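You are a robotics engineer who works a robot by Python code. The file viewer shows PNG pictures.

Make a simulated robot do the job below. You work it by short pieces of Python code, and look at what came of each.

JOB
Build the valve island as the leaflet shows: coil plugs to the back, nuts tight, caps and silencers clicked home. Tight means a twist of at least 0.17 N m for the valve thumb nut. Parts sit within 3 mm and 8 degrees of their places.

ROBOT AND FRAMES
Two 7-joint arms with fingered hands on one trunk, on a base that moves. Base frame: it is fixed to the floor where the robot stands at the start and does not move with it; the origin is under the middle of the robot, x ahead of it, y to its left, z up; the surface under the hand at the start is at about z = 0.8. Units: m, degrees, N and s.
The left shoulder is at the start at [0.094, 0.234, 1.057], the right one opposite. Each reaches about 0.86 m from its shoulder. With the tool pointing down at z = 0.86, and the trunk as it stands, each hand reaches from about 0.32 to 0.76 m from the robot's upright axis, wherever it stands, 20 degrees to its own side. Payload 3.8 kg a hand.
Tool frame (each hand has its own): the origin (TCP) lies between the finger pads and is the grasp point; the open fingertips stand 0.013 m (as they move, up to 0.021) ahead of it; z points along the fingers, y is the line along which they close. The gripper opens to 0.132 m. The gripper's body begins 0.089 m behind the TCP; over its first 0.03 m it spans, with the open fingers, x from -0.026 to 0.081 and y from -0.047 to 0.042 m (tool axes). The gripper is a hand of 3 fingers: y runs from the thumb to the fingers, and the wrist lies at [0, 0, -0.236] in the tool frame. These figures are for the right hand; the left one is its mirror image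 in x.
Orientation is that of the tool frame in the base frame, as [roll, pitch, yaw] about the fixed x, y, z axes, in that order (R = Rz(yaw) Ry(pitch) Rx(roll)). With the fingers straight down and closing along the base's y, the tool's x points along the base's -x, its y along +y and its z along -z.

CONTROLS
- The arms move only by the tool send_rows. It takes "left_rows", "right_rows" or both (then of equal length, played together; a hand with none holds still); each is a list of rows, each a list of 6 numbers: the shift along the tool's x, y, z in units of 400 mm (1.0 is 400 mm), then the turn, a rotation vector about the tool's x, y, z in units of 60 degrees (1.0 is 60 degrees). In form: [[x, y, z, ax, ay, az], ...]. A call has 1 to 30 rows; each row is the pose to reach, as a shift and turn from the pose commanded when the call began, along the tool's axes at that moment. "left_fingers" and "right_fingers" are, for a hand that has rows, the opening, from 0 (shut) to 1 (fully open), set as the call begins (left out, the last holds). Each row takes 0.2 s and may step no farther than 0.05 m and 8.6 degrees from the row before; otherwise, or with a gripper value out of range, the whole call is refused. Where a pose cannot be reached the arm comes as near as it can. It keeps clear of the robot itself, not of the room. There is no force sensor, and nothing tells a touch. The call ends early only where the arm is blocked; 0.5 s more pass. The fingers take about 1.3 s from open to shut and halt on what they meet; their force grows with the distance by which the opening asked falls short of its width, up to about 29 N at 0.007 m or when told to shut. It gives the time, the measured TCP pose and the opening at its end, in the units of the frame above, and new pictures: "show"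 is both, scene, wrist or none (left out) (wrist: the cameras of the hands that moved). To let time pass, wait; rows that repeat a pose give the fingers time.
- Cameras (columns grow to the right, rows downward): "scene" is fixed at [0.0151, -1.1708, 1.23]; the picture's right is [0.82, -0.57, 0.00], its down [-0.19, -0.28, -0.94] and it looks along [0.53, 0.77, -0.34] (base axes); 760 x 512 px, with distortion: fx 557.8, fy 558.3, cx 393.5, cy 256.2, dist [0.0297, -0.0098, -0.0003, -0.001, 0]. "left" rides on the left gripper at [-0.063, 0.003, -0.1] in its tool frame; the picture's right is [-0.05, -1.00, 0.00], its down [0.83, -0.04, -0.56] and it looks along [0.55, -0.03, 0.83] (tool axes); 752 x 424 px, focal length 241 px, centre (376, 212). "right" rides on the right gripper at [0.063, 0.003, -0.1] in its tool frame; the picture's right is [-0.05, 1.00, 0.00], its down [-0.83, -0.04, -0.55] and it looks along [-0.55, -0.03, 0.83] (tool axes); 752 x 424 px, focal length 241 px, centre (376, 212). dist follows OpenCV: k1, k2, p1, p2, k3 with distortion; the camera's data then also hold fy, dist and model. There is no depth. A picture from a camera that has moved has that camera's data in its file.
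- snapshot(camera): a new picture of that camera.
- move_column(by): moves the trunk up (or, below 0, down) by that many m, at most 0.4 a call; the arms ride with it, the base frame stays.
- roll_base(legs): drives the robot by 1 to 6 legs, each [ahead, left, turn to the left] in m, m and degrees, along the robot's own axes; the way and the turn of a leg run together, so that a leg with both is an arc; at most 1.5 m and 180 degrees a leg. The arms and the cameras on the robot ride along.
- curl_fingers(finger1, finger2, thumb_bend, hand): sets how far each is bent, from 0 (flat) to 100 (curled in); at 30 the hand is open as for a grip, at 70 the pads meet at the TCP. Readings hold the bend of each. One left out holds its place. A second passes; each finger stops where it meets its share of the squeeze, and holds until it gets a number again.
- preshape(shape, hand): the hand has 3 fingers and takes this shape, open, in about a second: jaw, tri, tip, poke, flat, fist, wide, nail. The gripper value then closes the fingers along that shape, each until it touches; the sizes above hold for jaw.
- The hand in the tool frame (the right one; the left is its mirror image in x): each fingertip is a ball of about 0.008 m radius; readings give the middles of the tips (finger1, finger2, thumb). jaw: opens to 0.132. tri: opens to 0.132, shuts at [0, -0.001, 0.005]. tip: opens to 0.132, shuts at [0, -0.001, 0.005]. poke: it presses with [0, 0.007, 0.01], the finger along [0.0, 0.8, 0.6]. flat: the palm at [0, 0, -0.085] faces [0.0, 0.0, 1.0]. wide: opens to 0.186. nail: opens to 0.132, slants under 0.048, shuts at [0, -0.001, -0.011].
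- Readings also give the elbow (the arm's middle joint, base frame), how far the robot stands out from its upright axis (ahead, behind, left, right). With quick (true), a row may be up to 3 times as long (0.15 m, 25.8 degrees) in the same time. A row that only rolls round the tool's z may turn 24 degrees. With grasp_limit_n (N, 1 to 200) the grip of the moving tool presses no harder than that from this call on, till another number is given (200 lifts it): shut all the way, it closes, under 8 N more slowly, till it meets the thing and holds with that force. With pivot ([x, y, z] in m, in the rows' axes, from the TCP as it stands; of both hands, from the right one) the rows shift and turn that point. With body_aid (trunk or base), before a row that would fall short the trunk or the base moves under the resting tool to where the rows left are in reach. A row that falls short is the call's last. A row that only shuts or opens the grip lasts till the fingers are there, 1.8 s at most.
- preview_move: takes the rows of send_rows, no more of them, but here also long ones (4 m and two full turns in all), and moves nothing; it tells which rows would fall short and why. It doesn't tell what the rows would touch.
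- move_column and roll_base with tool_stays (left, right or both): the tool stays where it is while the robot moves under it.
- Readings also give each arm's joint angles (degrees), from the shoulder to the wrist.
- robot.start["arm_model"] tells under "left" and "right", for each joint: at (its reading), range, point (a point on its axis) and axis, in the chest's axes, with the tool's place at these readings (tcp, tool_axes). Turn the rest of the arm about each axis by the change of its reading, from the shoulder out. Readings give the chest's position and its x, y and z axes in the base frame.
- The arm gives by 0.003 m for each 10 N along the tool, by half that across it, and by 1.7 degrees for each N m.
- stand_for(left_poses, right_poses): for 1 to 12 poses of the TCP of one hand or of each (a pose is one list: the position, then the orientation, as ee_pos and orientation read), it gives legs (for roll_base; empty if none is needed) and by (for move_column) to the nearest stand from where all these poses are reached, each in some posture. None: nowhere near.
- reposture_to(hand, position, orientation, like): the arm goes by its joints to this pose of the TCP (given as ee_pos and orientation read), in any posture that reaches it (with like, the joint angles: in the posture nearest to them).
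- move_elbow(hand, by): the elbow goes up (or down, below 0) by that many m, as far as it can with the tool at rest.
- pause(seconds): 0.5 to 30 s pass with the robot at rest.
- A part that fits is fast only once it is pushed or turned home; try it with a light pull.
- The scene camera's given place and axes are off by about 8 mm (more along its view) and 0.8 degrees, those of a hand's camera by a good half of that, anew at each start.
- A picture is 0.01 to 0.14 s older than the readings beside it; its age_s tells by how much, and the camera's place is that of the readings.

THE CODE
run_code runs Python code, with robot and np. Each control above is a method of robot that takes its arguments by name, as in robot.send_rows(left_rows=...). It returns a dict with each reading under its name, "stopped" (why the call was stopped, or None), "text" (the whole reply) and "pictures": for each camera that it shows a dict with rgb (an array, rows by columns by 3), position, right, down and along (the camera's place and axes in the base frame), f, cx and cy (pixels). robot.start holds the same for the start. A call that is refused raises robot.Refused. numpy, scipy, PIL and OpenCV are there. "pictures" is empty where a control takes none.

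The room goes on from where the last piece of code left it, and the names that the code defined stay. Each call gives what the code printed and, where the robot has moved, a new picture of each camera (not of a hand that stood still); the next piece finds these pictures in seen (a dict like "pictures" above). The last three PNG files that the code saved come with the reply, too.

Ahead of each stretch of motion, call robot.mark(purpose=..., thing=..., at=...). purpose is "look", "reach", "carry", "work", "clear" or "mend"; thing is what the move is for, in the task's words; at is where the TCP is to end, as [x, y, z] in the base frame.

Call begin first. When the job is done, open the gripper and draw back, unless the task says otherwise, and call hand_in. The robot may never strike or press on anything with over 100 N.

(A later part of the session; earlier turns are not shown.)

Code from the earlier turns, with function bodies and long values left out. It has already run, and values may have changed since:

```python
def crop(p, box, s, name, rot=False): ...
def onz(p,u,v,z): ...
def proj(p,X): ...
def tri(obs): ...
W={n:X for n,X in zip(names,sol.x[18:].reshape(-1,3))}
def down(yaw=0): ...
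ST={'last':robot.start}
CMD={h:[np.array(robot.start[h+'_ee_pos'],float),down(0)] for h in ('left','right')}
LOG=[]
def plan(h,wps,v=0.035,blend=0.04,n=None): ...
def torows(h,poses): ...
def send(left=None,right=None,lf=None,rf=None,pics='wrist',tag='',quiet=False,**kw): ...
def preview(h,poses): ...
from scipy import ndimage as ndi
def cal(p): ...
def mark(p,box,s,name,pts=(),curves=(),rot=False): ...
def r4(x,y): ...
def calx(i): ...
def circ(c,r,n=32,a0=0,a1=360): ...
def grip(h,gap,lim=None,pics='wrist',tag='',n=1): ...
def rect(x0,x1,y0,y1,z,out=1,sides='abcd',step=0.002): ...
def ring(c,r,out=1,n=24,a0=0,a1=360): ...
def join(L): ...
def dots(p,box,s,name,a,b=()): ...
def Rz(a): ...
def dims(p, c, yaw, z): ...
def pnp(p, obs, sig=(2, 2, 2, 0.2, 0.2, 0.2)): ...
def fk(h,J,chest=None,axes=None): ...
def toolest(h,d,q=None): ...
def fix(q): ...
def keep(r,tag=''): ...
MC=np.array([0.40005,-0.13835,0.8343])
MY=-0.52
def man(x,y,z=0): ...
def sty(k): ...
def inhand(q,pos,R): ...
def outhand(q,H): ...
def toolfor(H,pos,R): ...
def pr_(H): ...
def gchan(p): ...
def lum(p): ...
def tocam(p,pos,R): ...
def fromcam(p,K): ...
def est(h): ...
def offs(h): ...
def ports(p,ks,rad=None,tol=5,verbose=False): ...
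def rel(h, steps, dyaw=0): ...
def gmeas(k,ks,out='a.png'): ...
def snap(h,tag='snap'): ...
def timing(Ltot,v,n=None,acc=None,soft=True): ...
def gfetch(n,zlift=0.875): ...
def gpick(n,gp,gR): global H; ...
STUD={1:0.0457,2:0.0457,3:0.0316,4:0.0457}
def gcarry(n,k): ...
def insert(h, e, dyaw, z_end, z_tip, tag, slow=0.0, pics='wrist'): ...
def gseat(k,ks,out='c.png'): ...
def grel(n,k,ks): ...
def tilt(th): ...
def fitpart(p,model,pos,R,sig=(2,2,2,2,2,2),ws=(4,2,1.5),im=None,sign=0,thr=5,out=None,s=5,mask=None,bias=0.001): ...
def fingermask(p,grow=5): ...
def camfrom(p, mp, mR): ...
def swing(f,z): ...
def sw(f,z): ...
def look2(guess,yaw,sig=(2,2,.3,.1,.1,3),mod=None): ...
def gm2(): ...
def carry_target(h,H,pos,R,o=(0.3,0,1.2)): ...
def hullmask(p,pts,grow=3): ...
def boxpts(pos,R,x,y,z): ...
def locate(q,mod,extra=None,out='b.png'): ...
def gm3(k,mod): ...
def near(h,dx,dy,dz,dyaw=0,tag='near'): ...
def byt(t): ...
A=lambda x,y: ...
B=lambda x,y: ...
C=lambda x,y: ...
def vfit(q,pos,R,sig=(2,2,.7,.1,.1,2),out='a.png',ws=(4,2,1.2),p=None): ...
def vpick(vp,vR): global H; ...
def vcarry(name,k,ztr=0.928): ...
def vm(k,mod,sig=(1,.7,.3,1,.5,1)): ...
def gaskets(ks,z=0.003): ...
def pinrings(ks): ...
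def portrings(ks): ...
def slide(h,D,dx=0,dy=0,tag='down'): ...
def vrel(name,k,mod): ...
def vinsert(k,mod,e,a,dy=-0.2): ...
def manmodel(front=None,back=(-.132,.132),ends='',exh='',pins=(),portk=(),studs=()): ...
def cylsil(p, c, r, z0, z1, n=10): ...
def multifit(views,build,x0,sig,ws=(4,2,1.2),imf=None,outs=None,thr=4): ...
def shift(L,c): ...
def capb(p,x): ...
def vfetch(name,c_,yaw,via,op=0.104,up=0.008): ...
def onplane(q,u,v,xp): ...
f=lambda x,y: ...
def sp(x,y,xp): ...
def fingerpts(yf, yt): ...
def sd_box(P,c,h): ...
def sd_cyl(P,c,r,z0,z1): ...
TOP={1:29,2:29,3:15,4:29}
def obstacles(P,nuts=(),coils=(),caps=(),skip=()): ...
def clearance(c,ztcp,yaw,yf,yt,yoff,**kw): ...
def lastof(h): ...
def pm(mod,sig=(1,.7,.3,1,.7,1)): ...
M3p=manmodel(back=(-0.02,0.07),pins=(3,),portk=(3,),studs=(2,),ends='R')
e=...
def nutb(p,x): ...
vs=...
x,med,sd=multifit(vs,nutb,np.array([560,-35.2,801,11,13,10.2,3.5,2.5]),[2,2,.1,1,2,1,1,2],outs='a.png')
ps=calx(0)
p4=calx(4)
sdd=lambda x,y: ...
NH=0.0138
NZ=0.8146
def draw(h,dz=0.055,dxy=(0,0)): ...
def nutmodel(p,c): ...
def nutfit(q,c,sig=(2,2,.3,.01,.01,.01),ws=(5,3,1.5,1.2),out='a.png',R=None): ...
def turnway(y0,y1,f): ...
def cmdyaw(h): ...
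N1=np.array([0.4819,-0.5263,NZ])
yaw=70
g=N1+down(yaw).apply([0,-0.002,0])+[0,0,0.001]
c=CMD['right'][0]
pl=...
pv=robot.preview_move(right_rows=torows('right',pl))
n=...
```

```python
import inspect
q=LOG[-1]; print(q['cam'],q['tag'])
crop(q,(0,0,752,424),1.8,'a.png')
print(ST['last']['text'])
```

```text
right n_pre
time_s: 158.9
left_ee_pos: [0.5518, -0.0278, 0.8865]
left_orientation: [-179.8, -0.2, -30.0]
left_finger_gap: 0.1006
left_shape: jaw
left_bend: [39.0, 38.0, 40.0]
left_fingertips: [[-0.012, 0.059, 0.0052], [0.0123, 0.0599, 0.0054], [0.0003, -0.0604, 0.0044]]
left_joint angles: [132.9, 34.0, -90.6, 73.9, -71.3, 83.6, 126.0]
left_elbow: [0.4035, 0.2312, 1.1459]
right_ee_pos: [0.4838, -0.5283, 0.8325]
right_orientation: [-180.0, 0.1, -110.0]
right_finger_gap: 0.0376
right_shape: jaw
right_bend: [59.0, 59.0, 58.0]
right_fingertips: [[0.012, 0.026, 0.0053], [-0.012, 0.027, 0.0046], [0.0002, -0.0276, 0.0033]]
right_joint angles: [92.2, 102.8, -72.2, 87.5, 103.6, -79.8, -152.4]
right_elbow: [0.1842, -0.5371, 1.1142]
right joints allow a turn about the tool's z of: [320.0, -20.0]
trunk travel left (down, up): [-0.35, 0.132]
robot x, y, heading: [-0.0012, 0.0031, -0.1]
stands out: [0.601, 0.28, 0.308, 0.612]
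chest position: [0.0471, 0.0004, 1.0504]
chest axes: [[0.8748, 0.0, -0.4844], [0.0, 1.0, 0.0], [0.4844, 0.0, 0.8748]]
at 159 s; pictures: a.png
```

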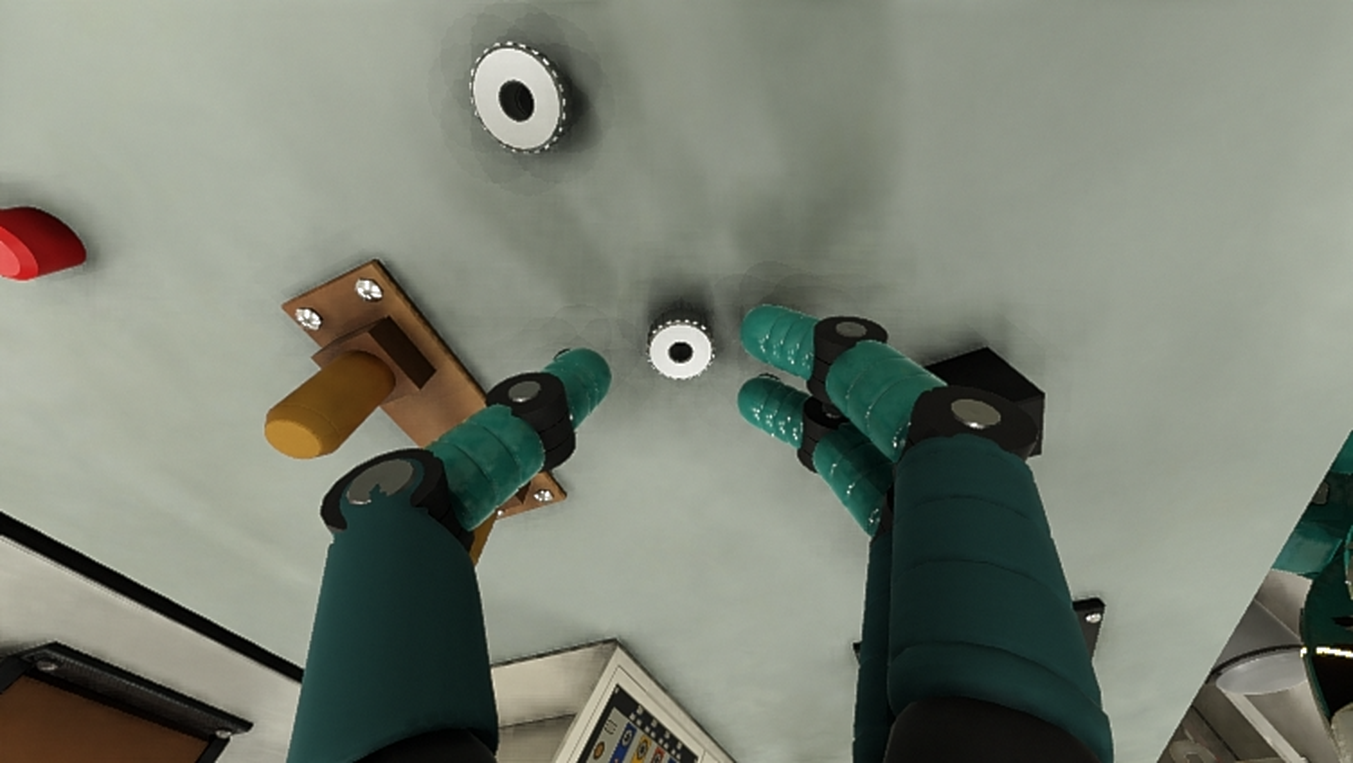

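```python
h='right'
p0,R0=CMD[h]
d=R0.apply([-0.84,-0.4,16.7])
print(d)
robot.mark(purpose='reach',thing='thumb nut',at=list(p0+d/1000))
r=send(right=rel(h,[(d[0]*a,d[1]*a,d[2]*b) for a,b in [(.5,.35),(.9,.7),(1,.92),(1,1)]]),tag='n_at'); print(offs(h))
q=LOG[-1]; n=nutfit(q,n); print(inhand(q,n,Rz(0))[0]*1000)
```

```text
[  0.6632   0.6525 -16.7   ]
right pos [ 0.4835 -0.5279  0.817 ] ori [179.9, 0.1, -110.0] err mm [-1.4 -1.6  1.1] deg [0.13 0.06 0.  ] gap 0.0376 J [90.6, 102.0, -72.8, 87.6, 103.3, -77.5, -152.2]
t 159.8 stopped None chest [0.0471, 0.0004, 1.0504]
(array([-0.6915, -0.8585,  0.6777]), array([0.0863, 0.0449, 0.0032]))
nut [ 0.4826 -0.5263  0.815 ] 55 0.2 [0.28 0.22 0.19]
[-0.2099  1.8876  1.6467]
at 160 s; pictures: scene, right, a.png
```

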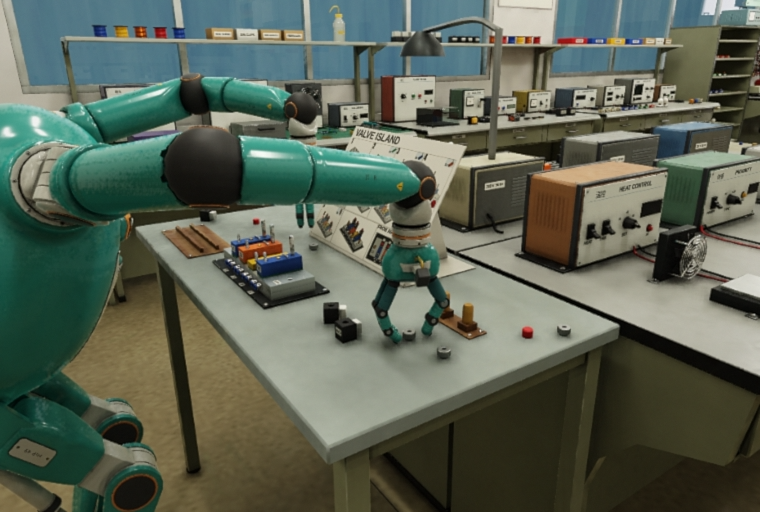

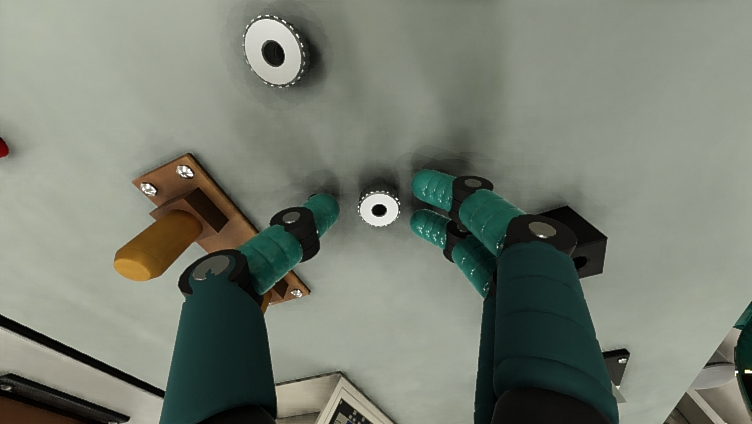

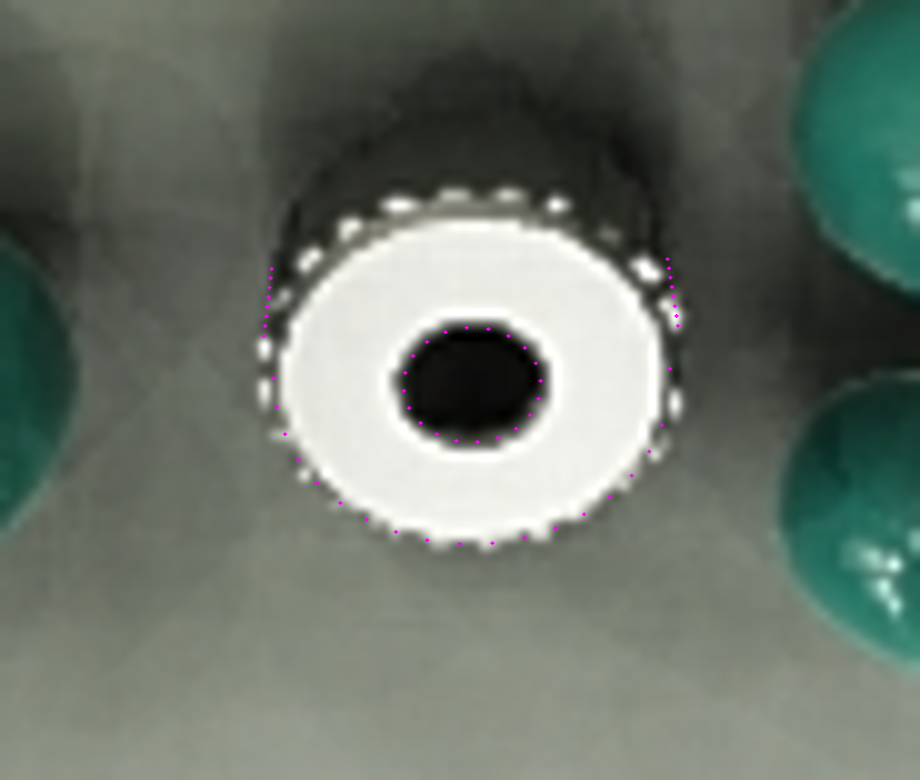

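```python
def nutmodel(p,c):
    return join(ring((0,0,0),0.00965,1,32)+ring((0,0,0),0.0038,-1,20))
def nutfit(q,c,sig=(2,2,.3,.01,.01,.01),ws=(5,3,1.5,1.2),out='a.png',R=None,p=None,ret=False):
    p=p or cal(q); n,R,info=fitpart(p,nutmodel(p,c),c,R or Rz(0),sig=sig,ws=ws,im=lum(p),sign=SG,thr=12,out=out,s=10,mask=fingermask(p,1),bias=0.2); print('nut',n,info['n'],info['med'],info['dx'],info['sd'][:6])
    return (n,R) if ret else n
robot.mark(purpose='reach',thing='thumb nut',at=list(CMD['right'][0]))
r=send(right=rel('right',[(0,0,-0.6)]),rf=0.0,grasp_limit_n=16,tag='n_grip'); print(offs('right')); print(r['right_fingertips'])
```

```text
right pos [ 0.4839 -0.5274  0.8154] ori [-180.0, 0.1, -110.0] err mm [-1.  -1.1  0.1] deg [ 0.09 -0.03 -0.  ] gap 0.015 J [90.4, 102.0, -72.8, 87.6, 103.3, -77.3, -152.1]
t 161.7 stopped None chest [0.0471, 0.0004, 1.0504]
(array([-0.6175, -0.7986, -0.135 ]), array([ 0.0684, -0.0056, -0.0728]))
[[0.0117, 0.0146, 0.0048], [-0.0116, 0.014, 0.005], [0.0001, -0.0149, 0.0029]]
at 162 s; pictures: scene, right
```

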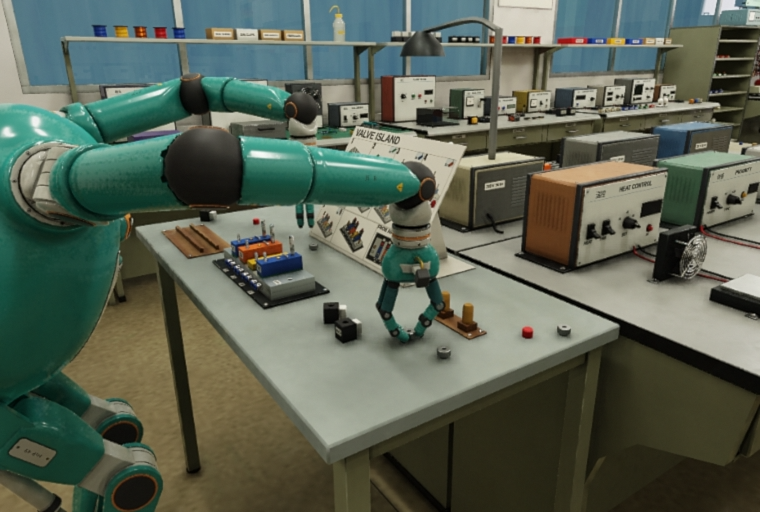

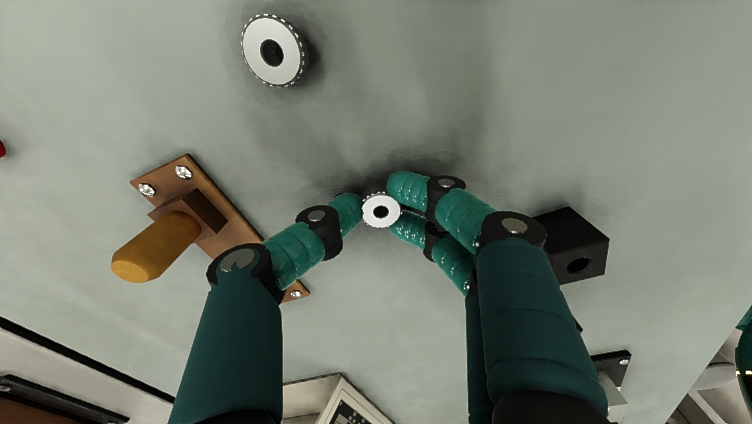

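```python
SG=-1
q=LOG[-1]
n,Rn=nutfit(q,n,sig=(2,2,1,3,3,.01),ret=True); H=inhand(q,n,Rn); print(H[0]*1000, Rn.as_rotvec(degrees=True))
n2=nutfit(q,n); print(inhand(q,n2,Rz(0))[0]*1000)
crop(q,(320,150,450,270),8,'b.png')
```

```text
nut [ 0.4806 -0.5276  0.8148] 2 0.1 [-1.96 -1.34 -0.18  0.18 -0.22 -0.    0.01] [1.68 1.06 1.04 3.01 3.02 0.01]
[1.6532 3.0845 0.3282] [ 0.182  -0.2243 -0.    ]
numpy/_core/fromnumeric.py:3860: RuntimeWarning: Mean of empty slice.
  return _methods._mean(a, axis=axis, dtype=dtype,
numpy/_core/_methods.py:144: RuntimeWarning: invalid value encountered in scalar divide
  ret = ret.dtype.type(ret / rcount)
Traceback (most recent call last):
  File "code90", line 5, in <module>
    n2=nutfit(q,n); print(inhand(q,n2,Rz(0))[0]*1000)
  File "code89", line 5, in nutfit
    p=p or cal(q); n,R,info=fitpart(p,nutmodel(p,c),c,R or Rz(0),sig=sig,ws=ws,im=lum(p),sign=SG,thr=12,out=out,s=10,mask=fingermask(p,1),bias=0.2); print('nut',n,info['n'],info['med'],info['dx'],info['sd'][:6])
                            ~~~~~~~^^^^^^^^^^^^^^^^^^^^^^^^^^^^^^^^^^^^^^^^^^^^^^^^^^^^^^^^^^^^^^^^^^^^^^^^^^^^^^^^^^^^^^^^^^^^^^^^^^^^^^^^^^^^^^^^
  File "code39", line 18, in fitpart
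    a=proj(p,q+Rq.apply(P))[ok]; lo=np.maximum(a.min(0)-25,0).astype(int); hi=np.minimum(a.max(0)+25,[p['rgb'].shape[1],p['rgb'].shape[0]]).astype(int)
                                               ~~~~~^^^
ValueError: zero-size array to reduction operation minimum which has no identity
at 162 s; pictures: a.png
```

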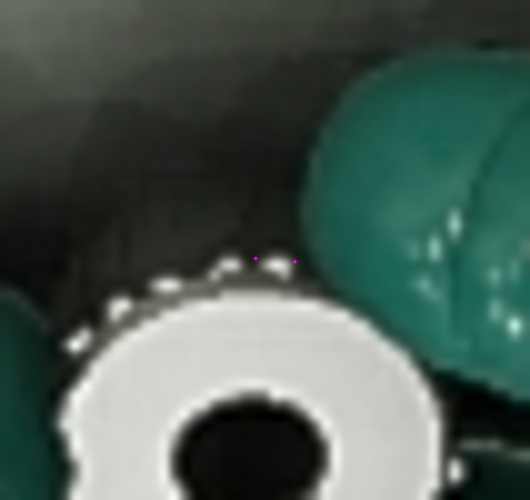

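```python
def tealmask(p,grow=1):
    a=ndi.gaussian_filter(p['rgb'].astype(float),(.7,.7,0)); R_,G_,B_=a[...,0],a[...,1],a[...,2]
    m=(G_>1.5*R_+4)&(B_>0.72*G_)&(B_<1.15*G_)&(B_>1.3*R_)
    m=ndi.binary_opening(m,iterations=2)
    return ndi.binary_dilation(m,iterations=grow) if grow else m
def nutfit(q,c,sig=(2,2,.3,.01,.01,.01),ws=(5,3,1.5,1.2),out='a.png',R=None,p=None,ret=False):
    p=p or cal(q); n,R,info=fitpart(p,nutmodel(p,c),c,R or Rz(0),sig=sig,ws=ws,im=lum(p),sign=SG,thr=12,out=out,s=10,mask=tealmask(p,1),bias=0.3); print('nut',n,info['n'],info['med'],info['dx'],info['sd'][:6])
    return (n,R) if ret else n
n=np.array([0.4826,-0.5263,0.8148])
n1,Rn=nutfit(q,n,sig=(2,2,1,3,3,.01),ret=True); H=inhand(q,n1,Rn); print(H[0]*1000, Rn.as_rotvec(degrees=True))
n2=nutfit(q,n); print(inhand(q,n2,Rz(0))[0]*1000)
q0=LOG[-2]; n0=nutfit(q0,n,out='c.png'); print(inhand(q0,n0,Rz(0))[0]*1000)
crop(q,(320,150,450,270),8,'b.png')
```

```text
nut [ 0.4814 -0.5263  0.8156] 48 0.13 [-1.18 -0.02  0.79  0.4  -1.34  0.   -0.04] [0.21 0.54 0.87 1.31 1.4  0.01]
[ 0.1644  2.7776 -0.4346] [ 0.4043 -1.3426  0.    ]
nut [ 0.4815 -0.5261  0.8152] 48 0.15 [-1.08  0.21  0.41  0.   -0.   -0.    0.  ] [0.15 0.35 0.56 0.01 0.01 0.01]
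[-0.0885  2.7574 -0.0543]
nut [ 0.4824 -0.5266  0.8155] 52 0.12 [-0.17 -0.28  0.75  0.   -0.    0.    0.06] [0.16 0.38 0.63 0.01 0.01 0.01]
[0.1307 1.9281 1.1074]
at 162 s; pictures: a.png, c.png, b.png
```

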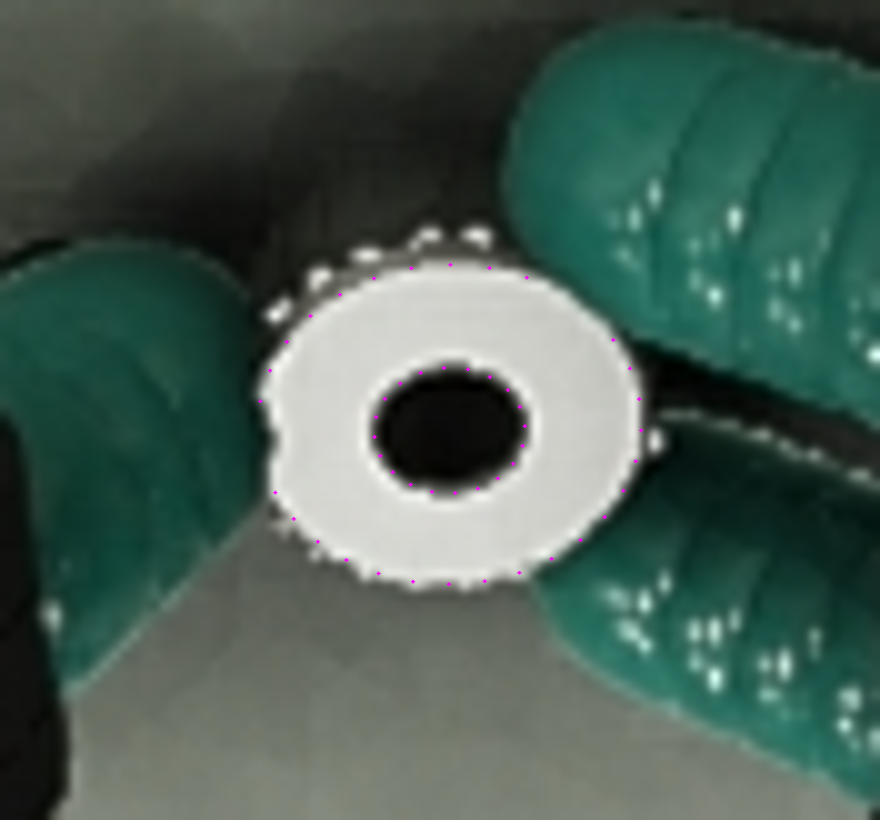

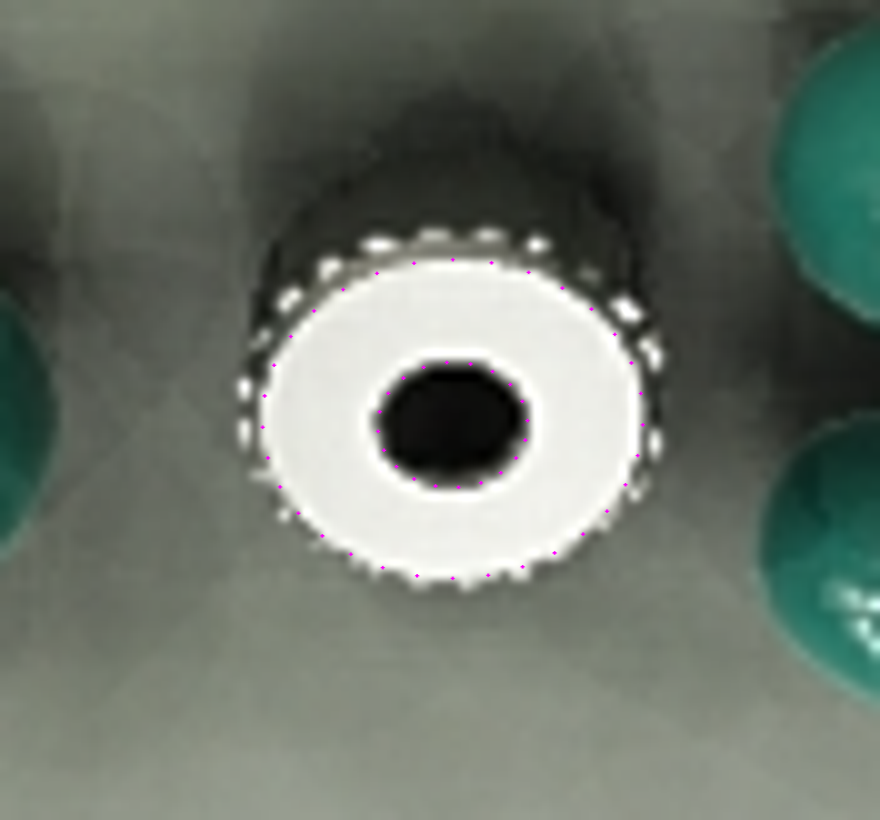

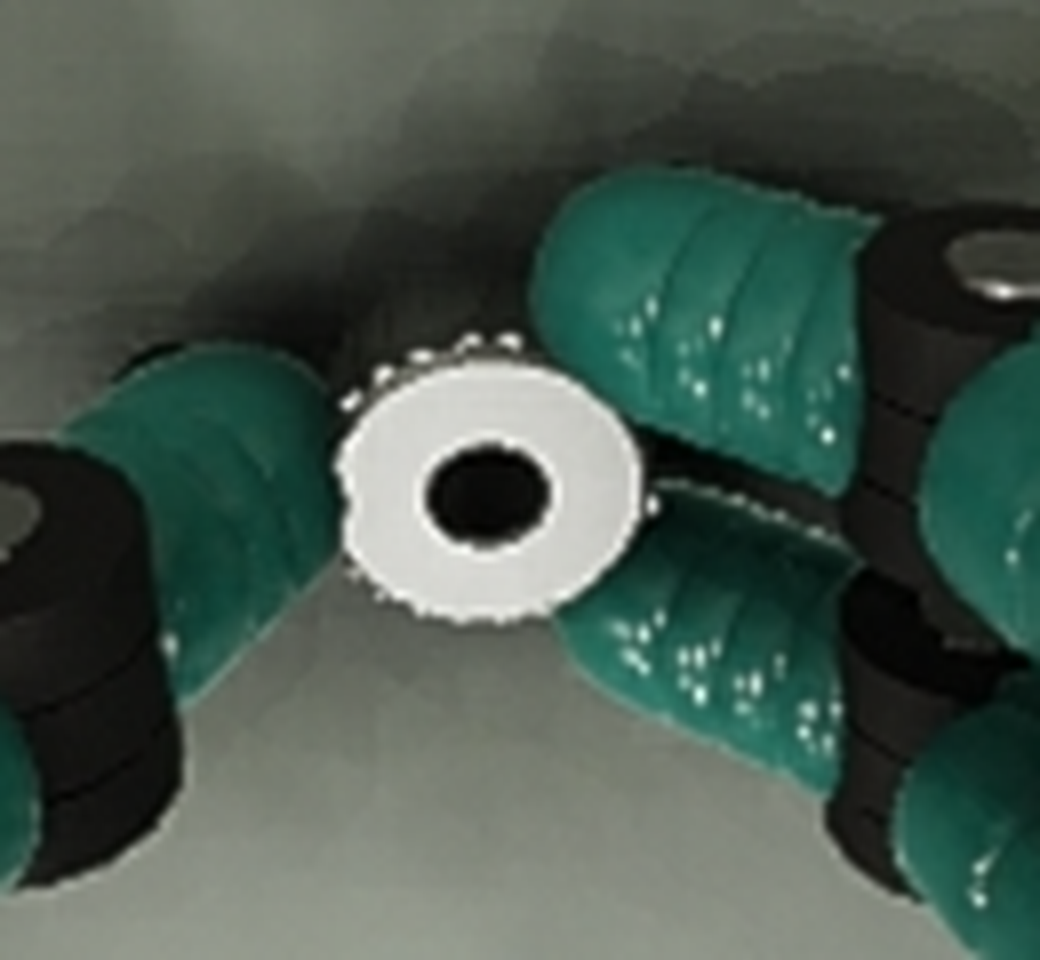

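```python
h='right'
HN={'right':np.array([0.0,2.76,0.1])/1000}
def nut_tcp(h,k,gap,yaw):
    c=man(-0.028,sty(k),STUD[k]+gap+NH); R=down(yaw); return c-R.apply(HN[h]),R
tp,tR=nut_tcp(h,3,0.024,153); tp=tp-np.array([-0.5,0.3,-0.3])/1000; print(tp)
p0=CMD[h][0]
ps=plan(h,[(p0+[-0.002,0.004,0.05],down(70)),(np.array([0.392,-0.235,0.942]),down(140)),(tp+[0,0,0.032],down(153)),(tp,tR)],v=0.04,blend=0.04)
print(len(ps)); 
for p_,R_ in ps: print(np.round(p_,3),round((R_*down(0).inv()).as_euler('xyz',degrees=True)[2]))
preview(h,ps)
```

```text
[ 0.3736 -0.1599  0.9041]
18
[ 0.484 -0.525  0.83 ] 70
[ 0.481 -0.516  0.859] 72
[ 0.472 -0.487  0.875] 79
[ 0.462 -0.458  0.883] 86
[ 0.453 -0.428  0.891] 93
[ 0.444 -0.398  0.898] 100
[ 0.434 -0.368  0.906] 108
[ 0.425 -0.338  0.914] 115
[ 0.415 -0.309  0.922] 122
[ 0.406 -0.279  0.93 ] 129
[ 0.396 -0.249  0.938] 137
[ 0.387 -0.214  0.94 ] 144
[ 0.38  -0.184  0.938] 149
[ 0.375 -0.166  0.929] 152
[ 0.374 -0.161  0.917] 153
[ 0.374 -0.16   0.91 ] 153
[ 0.374 -0.16   0.906] 153
[ 0.374 -0.16   0.904] 153
every row is in reach
right fingertips at the last pose, as now bent (base frame): [[0.378, -0.178, 0.899], [0.357, -0.167, 0.899], [0.38, -0.148, 0.901]]
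at 162 s; pictures: scene
```

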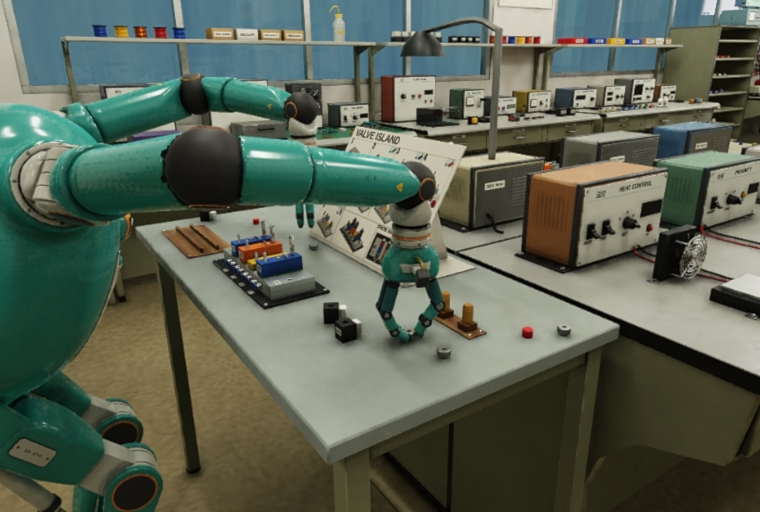

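```python
robot.mark(purpose='carry',thing='thumb nut',at=list(tp))
r=send(right=ps,tag='n_above'); print(offs('right'))
q=LOG[-1]; crop(q,(230,90,530,330),4,'b.png')
```

```text
right pos [ 0.3733 -0.161   0.9035] ori [179.9, 0.2, -27.2] err mm [-0.3 -1.1 -0.6] deg [ 0.    0.22 -0.2 ] gap 0.014 J [113.3, 74.6, -61.8, 133.0, 106.5, -94.2, -156.8]
t 165.5 stopped None chest [0.0472, 0.0009, 1.0478]
(array([-0.4435, -0.2927, -0.8404]), array([ 0.0064,  0.257 , -0.1752]))
at 166 s; pictures: scene, right, b.png
```

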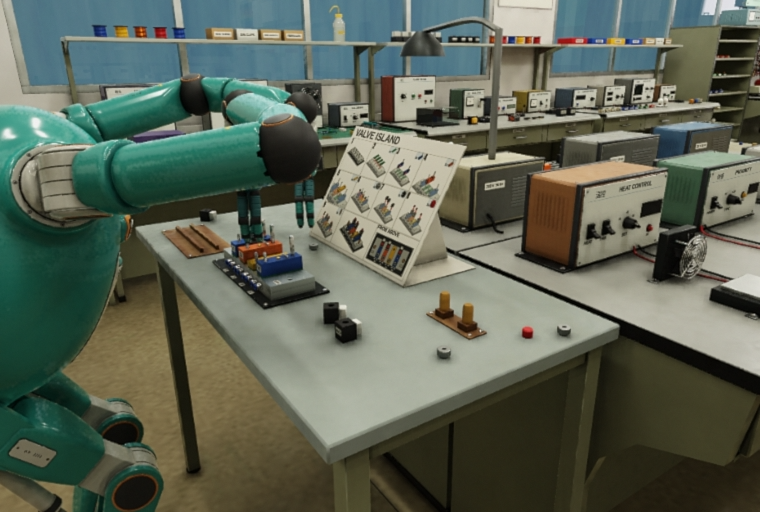

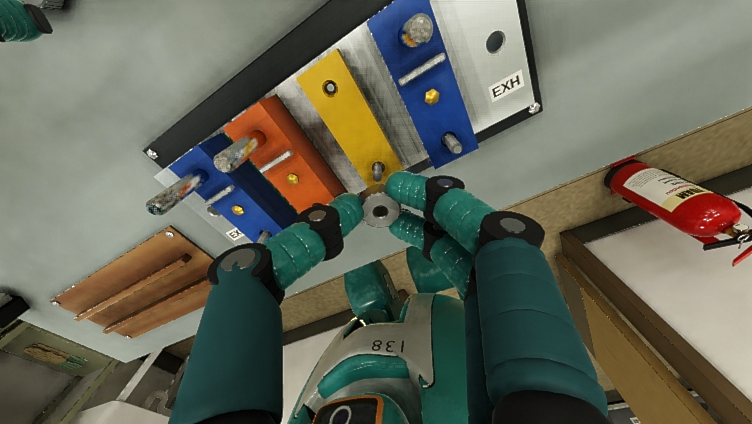

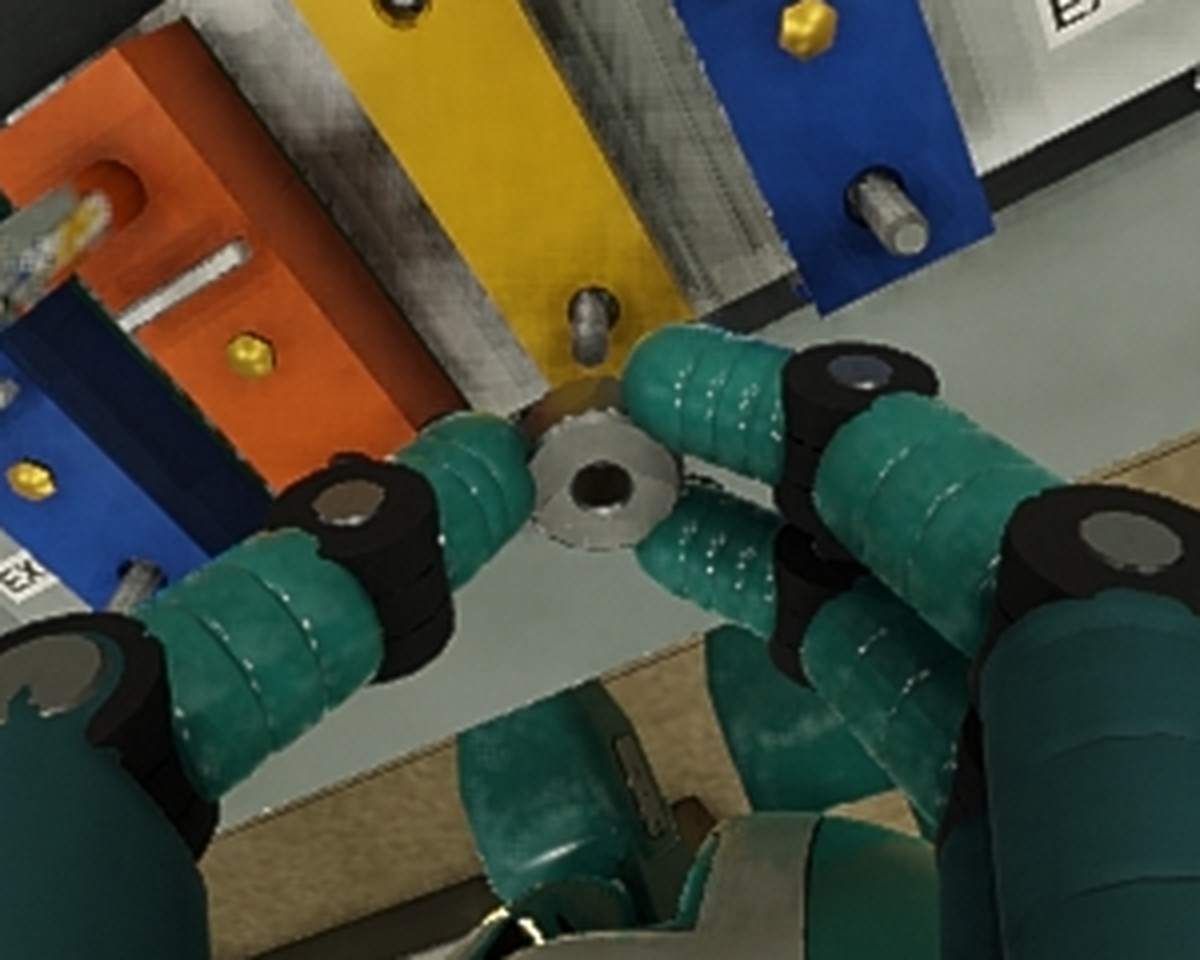

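```python
DONE=dict(nuts=[],coils=[],caps=[])
def mbox(x,y,z): return boxpts(MC,Rz(MY),x,y,z)
def islandmask(p,grow=3):
    m=np.zeros(p['rgb'].shape[:2],bool)
    for k in (1,2,3,4):
        y=sty(k); t=TOP[k]/1000
        m|=hullmask(p,mbox((-.042,.042),(y-.014,y+.014),(0,t)),grow)
        m|=hullmask(p,mbox((-.031,-.025),(y-.003,y+.003),(t,STUD[k])),grow)
        if k!=3: m|=hullmask(p,mbox((.0235,.0325),(y-.0045,y+.0045),(t,.0693)),grow)
        if k in DONE['nuts']: m|=hullmask(p,mbox((-.039,-.017),(y-.011,y+.011),(t,t+.014)),grow)
        if k in DONE['coils']: m|=hullmask(p,mbox((.014,.056),(y-.014,y+.014),(t,t+.03)),grow)
        if k in DONE['caps']: m|=hullmask(p,mbox((.019,.037),(y-.009,y+.009),(t+.03,t+.045)),grow)
    return m
def nutcirc(c,R=None):
    a=np.linspace(0,2*np.pi,16,endpoint=False); return np.array([c+[0.0112*np.cos(t),0.0112*np.sin(t),z] for t in a for z in (0,-NH)])
def nutcheck(q,k,mod,out=('a.png','b.png'),free=False):
    h=q['cam']; p=cal(q); tp,tR=q['tool']; c0=tp+tR.apply(HN[h])
    p,pc=locate(q,mod,islandmask(p)|hullmask(p,nutcirc(c0)),out[1])
    c0=fromcam(pc,tocam(p,c0)) if False else pc['position']+np.array([pc['right'],pc['down'],pc['along']]).T@(np.array([p['right'],p['down'],p['along']])@(c0-p['position']))
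    def loc(c): return Rz(MY).inv().apply(c-man(-.028,sty(k),STUD[k]+NH))*1000
    print('from grip: off',loc(c0))
    c,R=nutfit(q,c0,sig=(1,1,.2,.01,.01,.01),ws=(3,1.5,1.2),p=pc,ret=True,out=out[0]); print('fit: off',loc(c))
    return pc,c
mod=manmodel(front=[(-.132,.132)],back=(-.132,.132),ends='RL',exh='R',studs=(3,4))
pc,c=nutcheck(q,3,mod)
cur=[proj(pc,man(-.028,sty(k),STUD[k])+Rz(0).apply(circ((0,0,0),0.002,16)[0])) for k in (3,4)]+[proj(pc,man(-.028,sty(k),STUD[k]-.001)+circ((0,0,0),0.003,16)[0]) for k in (3,4)]
mark(pc,(350,110,480,240),8,'c.png',curves=cur)
```

```text
man 103 0.13 [ 1.2   0.22  1.16 -0.11  0.01  0.02 -0.27] [0.06 0.16 0.19]
from grip: off [-1.4514 -1.2027 22.2497]
nut [ 0.3705 -0.1631  0.9019] 33 0.15 [ 0.13  0.18 -0.03 -0.   -0.   -0.   -0.03] [0.15 0.1  0.2  0.01 0.01 0.01]
fit: off [-1.3245 -1.0176 22.2215]
at 166 s; pictures: b.png, a.png, c.png
```

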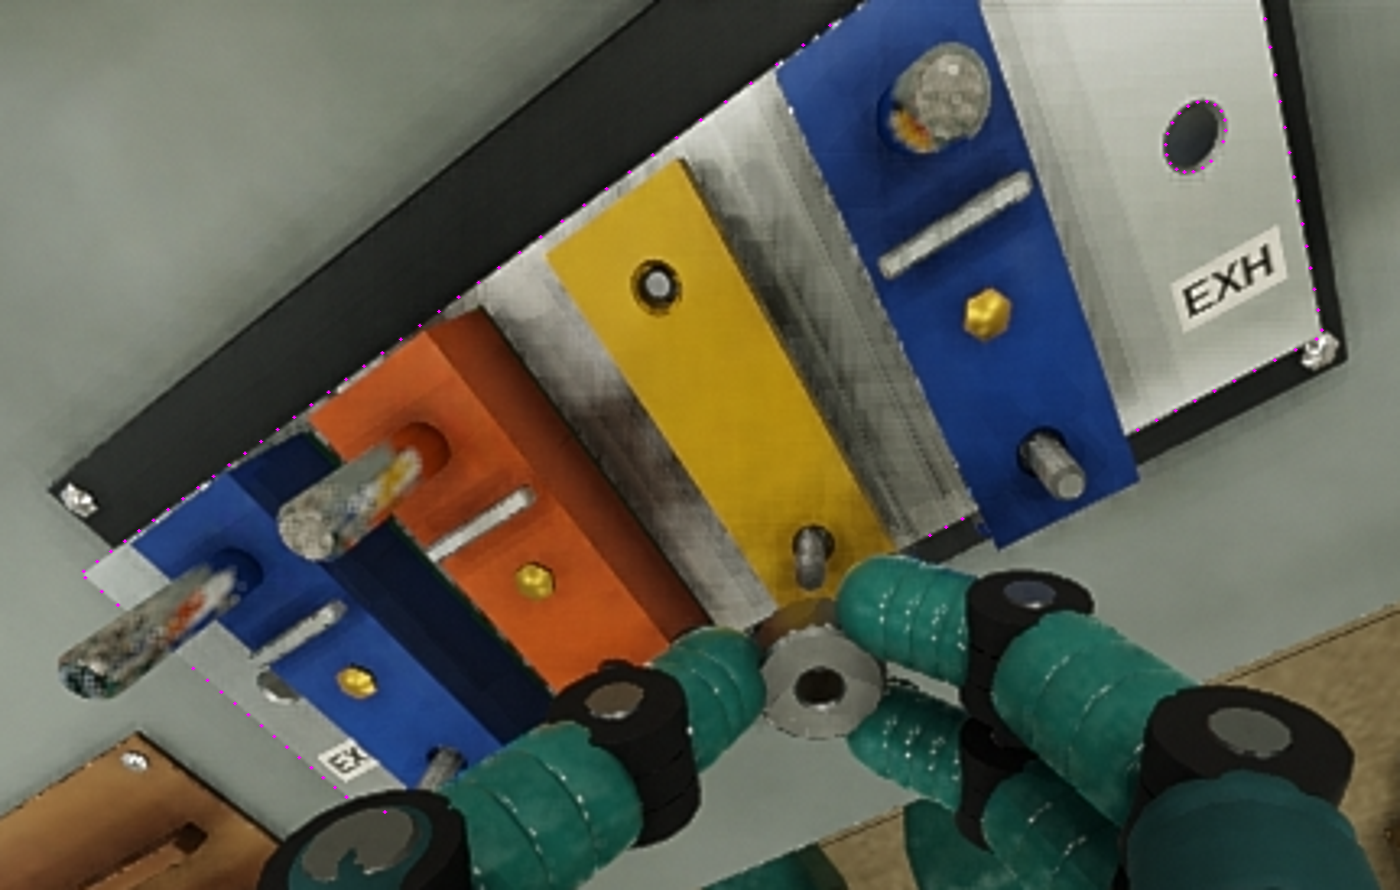

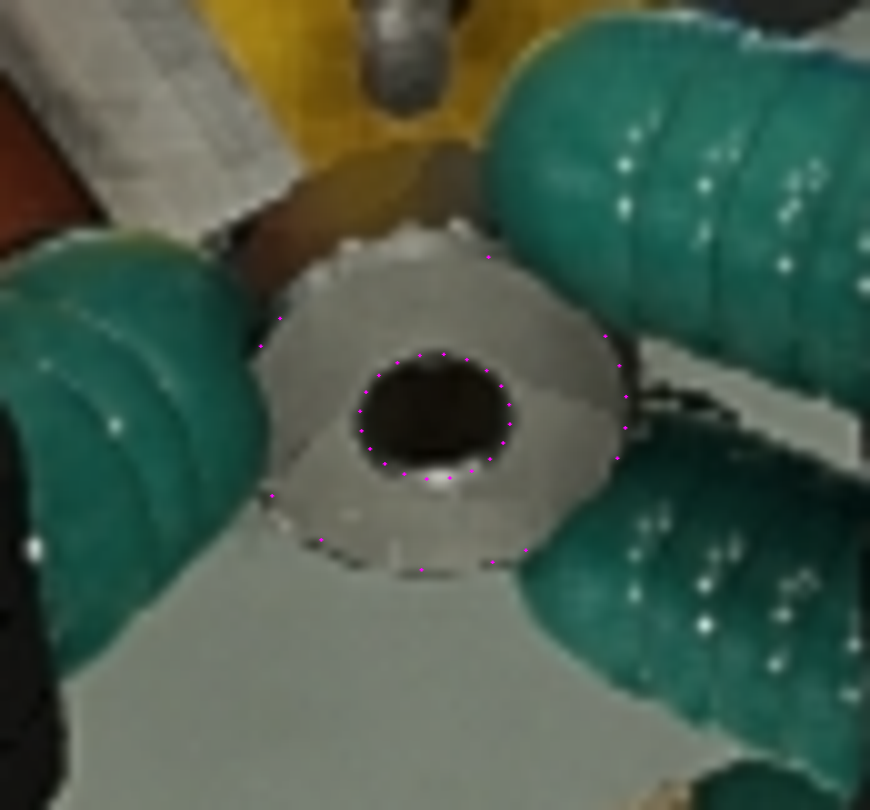

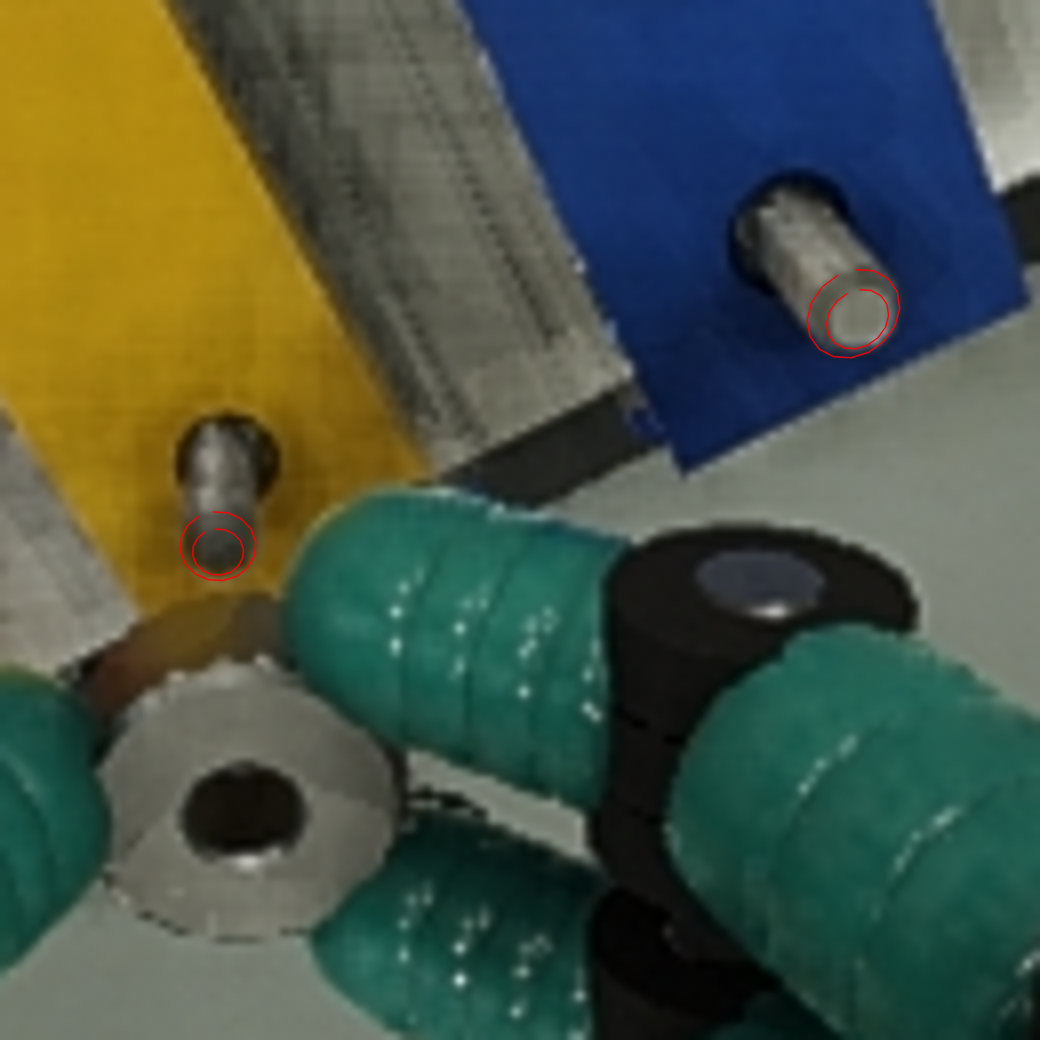

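```python
robot.mark(purpose='carry',thing='thumb nut',at=list(CMD['right'][0]+[0.001,0.001,-0.02]))
r=near('right',1.1,0.9,20.3,tag='n_near')
q=LOG[-1]; pc,c=nutcheck(q,3,mod)
cur=[proj(pc,c+circ((0,0,-NH),0.0108,32)[0]),proj(pc,c+circ((0,0,0),0.00965,32)[0])]
mark(pc,(340,160,420,240),12,'c.png',curves=cur)
```

```text
right pos [ 0.3738 -0.159   0.8834] ori [179.8, 0.3, -27.3] err mm [-0.9  0.  -0.4] deg [-0.04  0.36 -0.3 ] gap 0.014 J [110.8, 73.9, -63.0, 133.7, 103.2, -92.7, -156.4]
t 166.8 stopped None chest [0.0472, 0.0009, 1.0478]
(array([-0.7745,  0.4356, -0.6646]), array([-0.0037,  0.352 , -0.2625]))
man 96 0.12 [ 1.1   0.59  1.42 -0.22  0.02  0.   -0.39] [0.06 0.15 0.15]
from grip: off [-0.1789  0.013   2.355 ]
nut [ 0.3718 -0.1619  0.882 ] 33 0.16 [ 0.11  0.19 -0.01  0.   -0.   -0.   -0.02] [0.14 0.09 0.2  0.01 0.01 0.01]
fit: off [-0.0734  0.2056  2.3472]
at 167 s; pictures: scene, right, b.png, a.png, c.png
```

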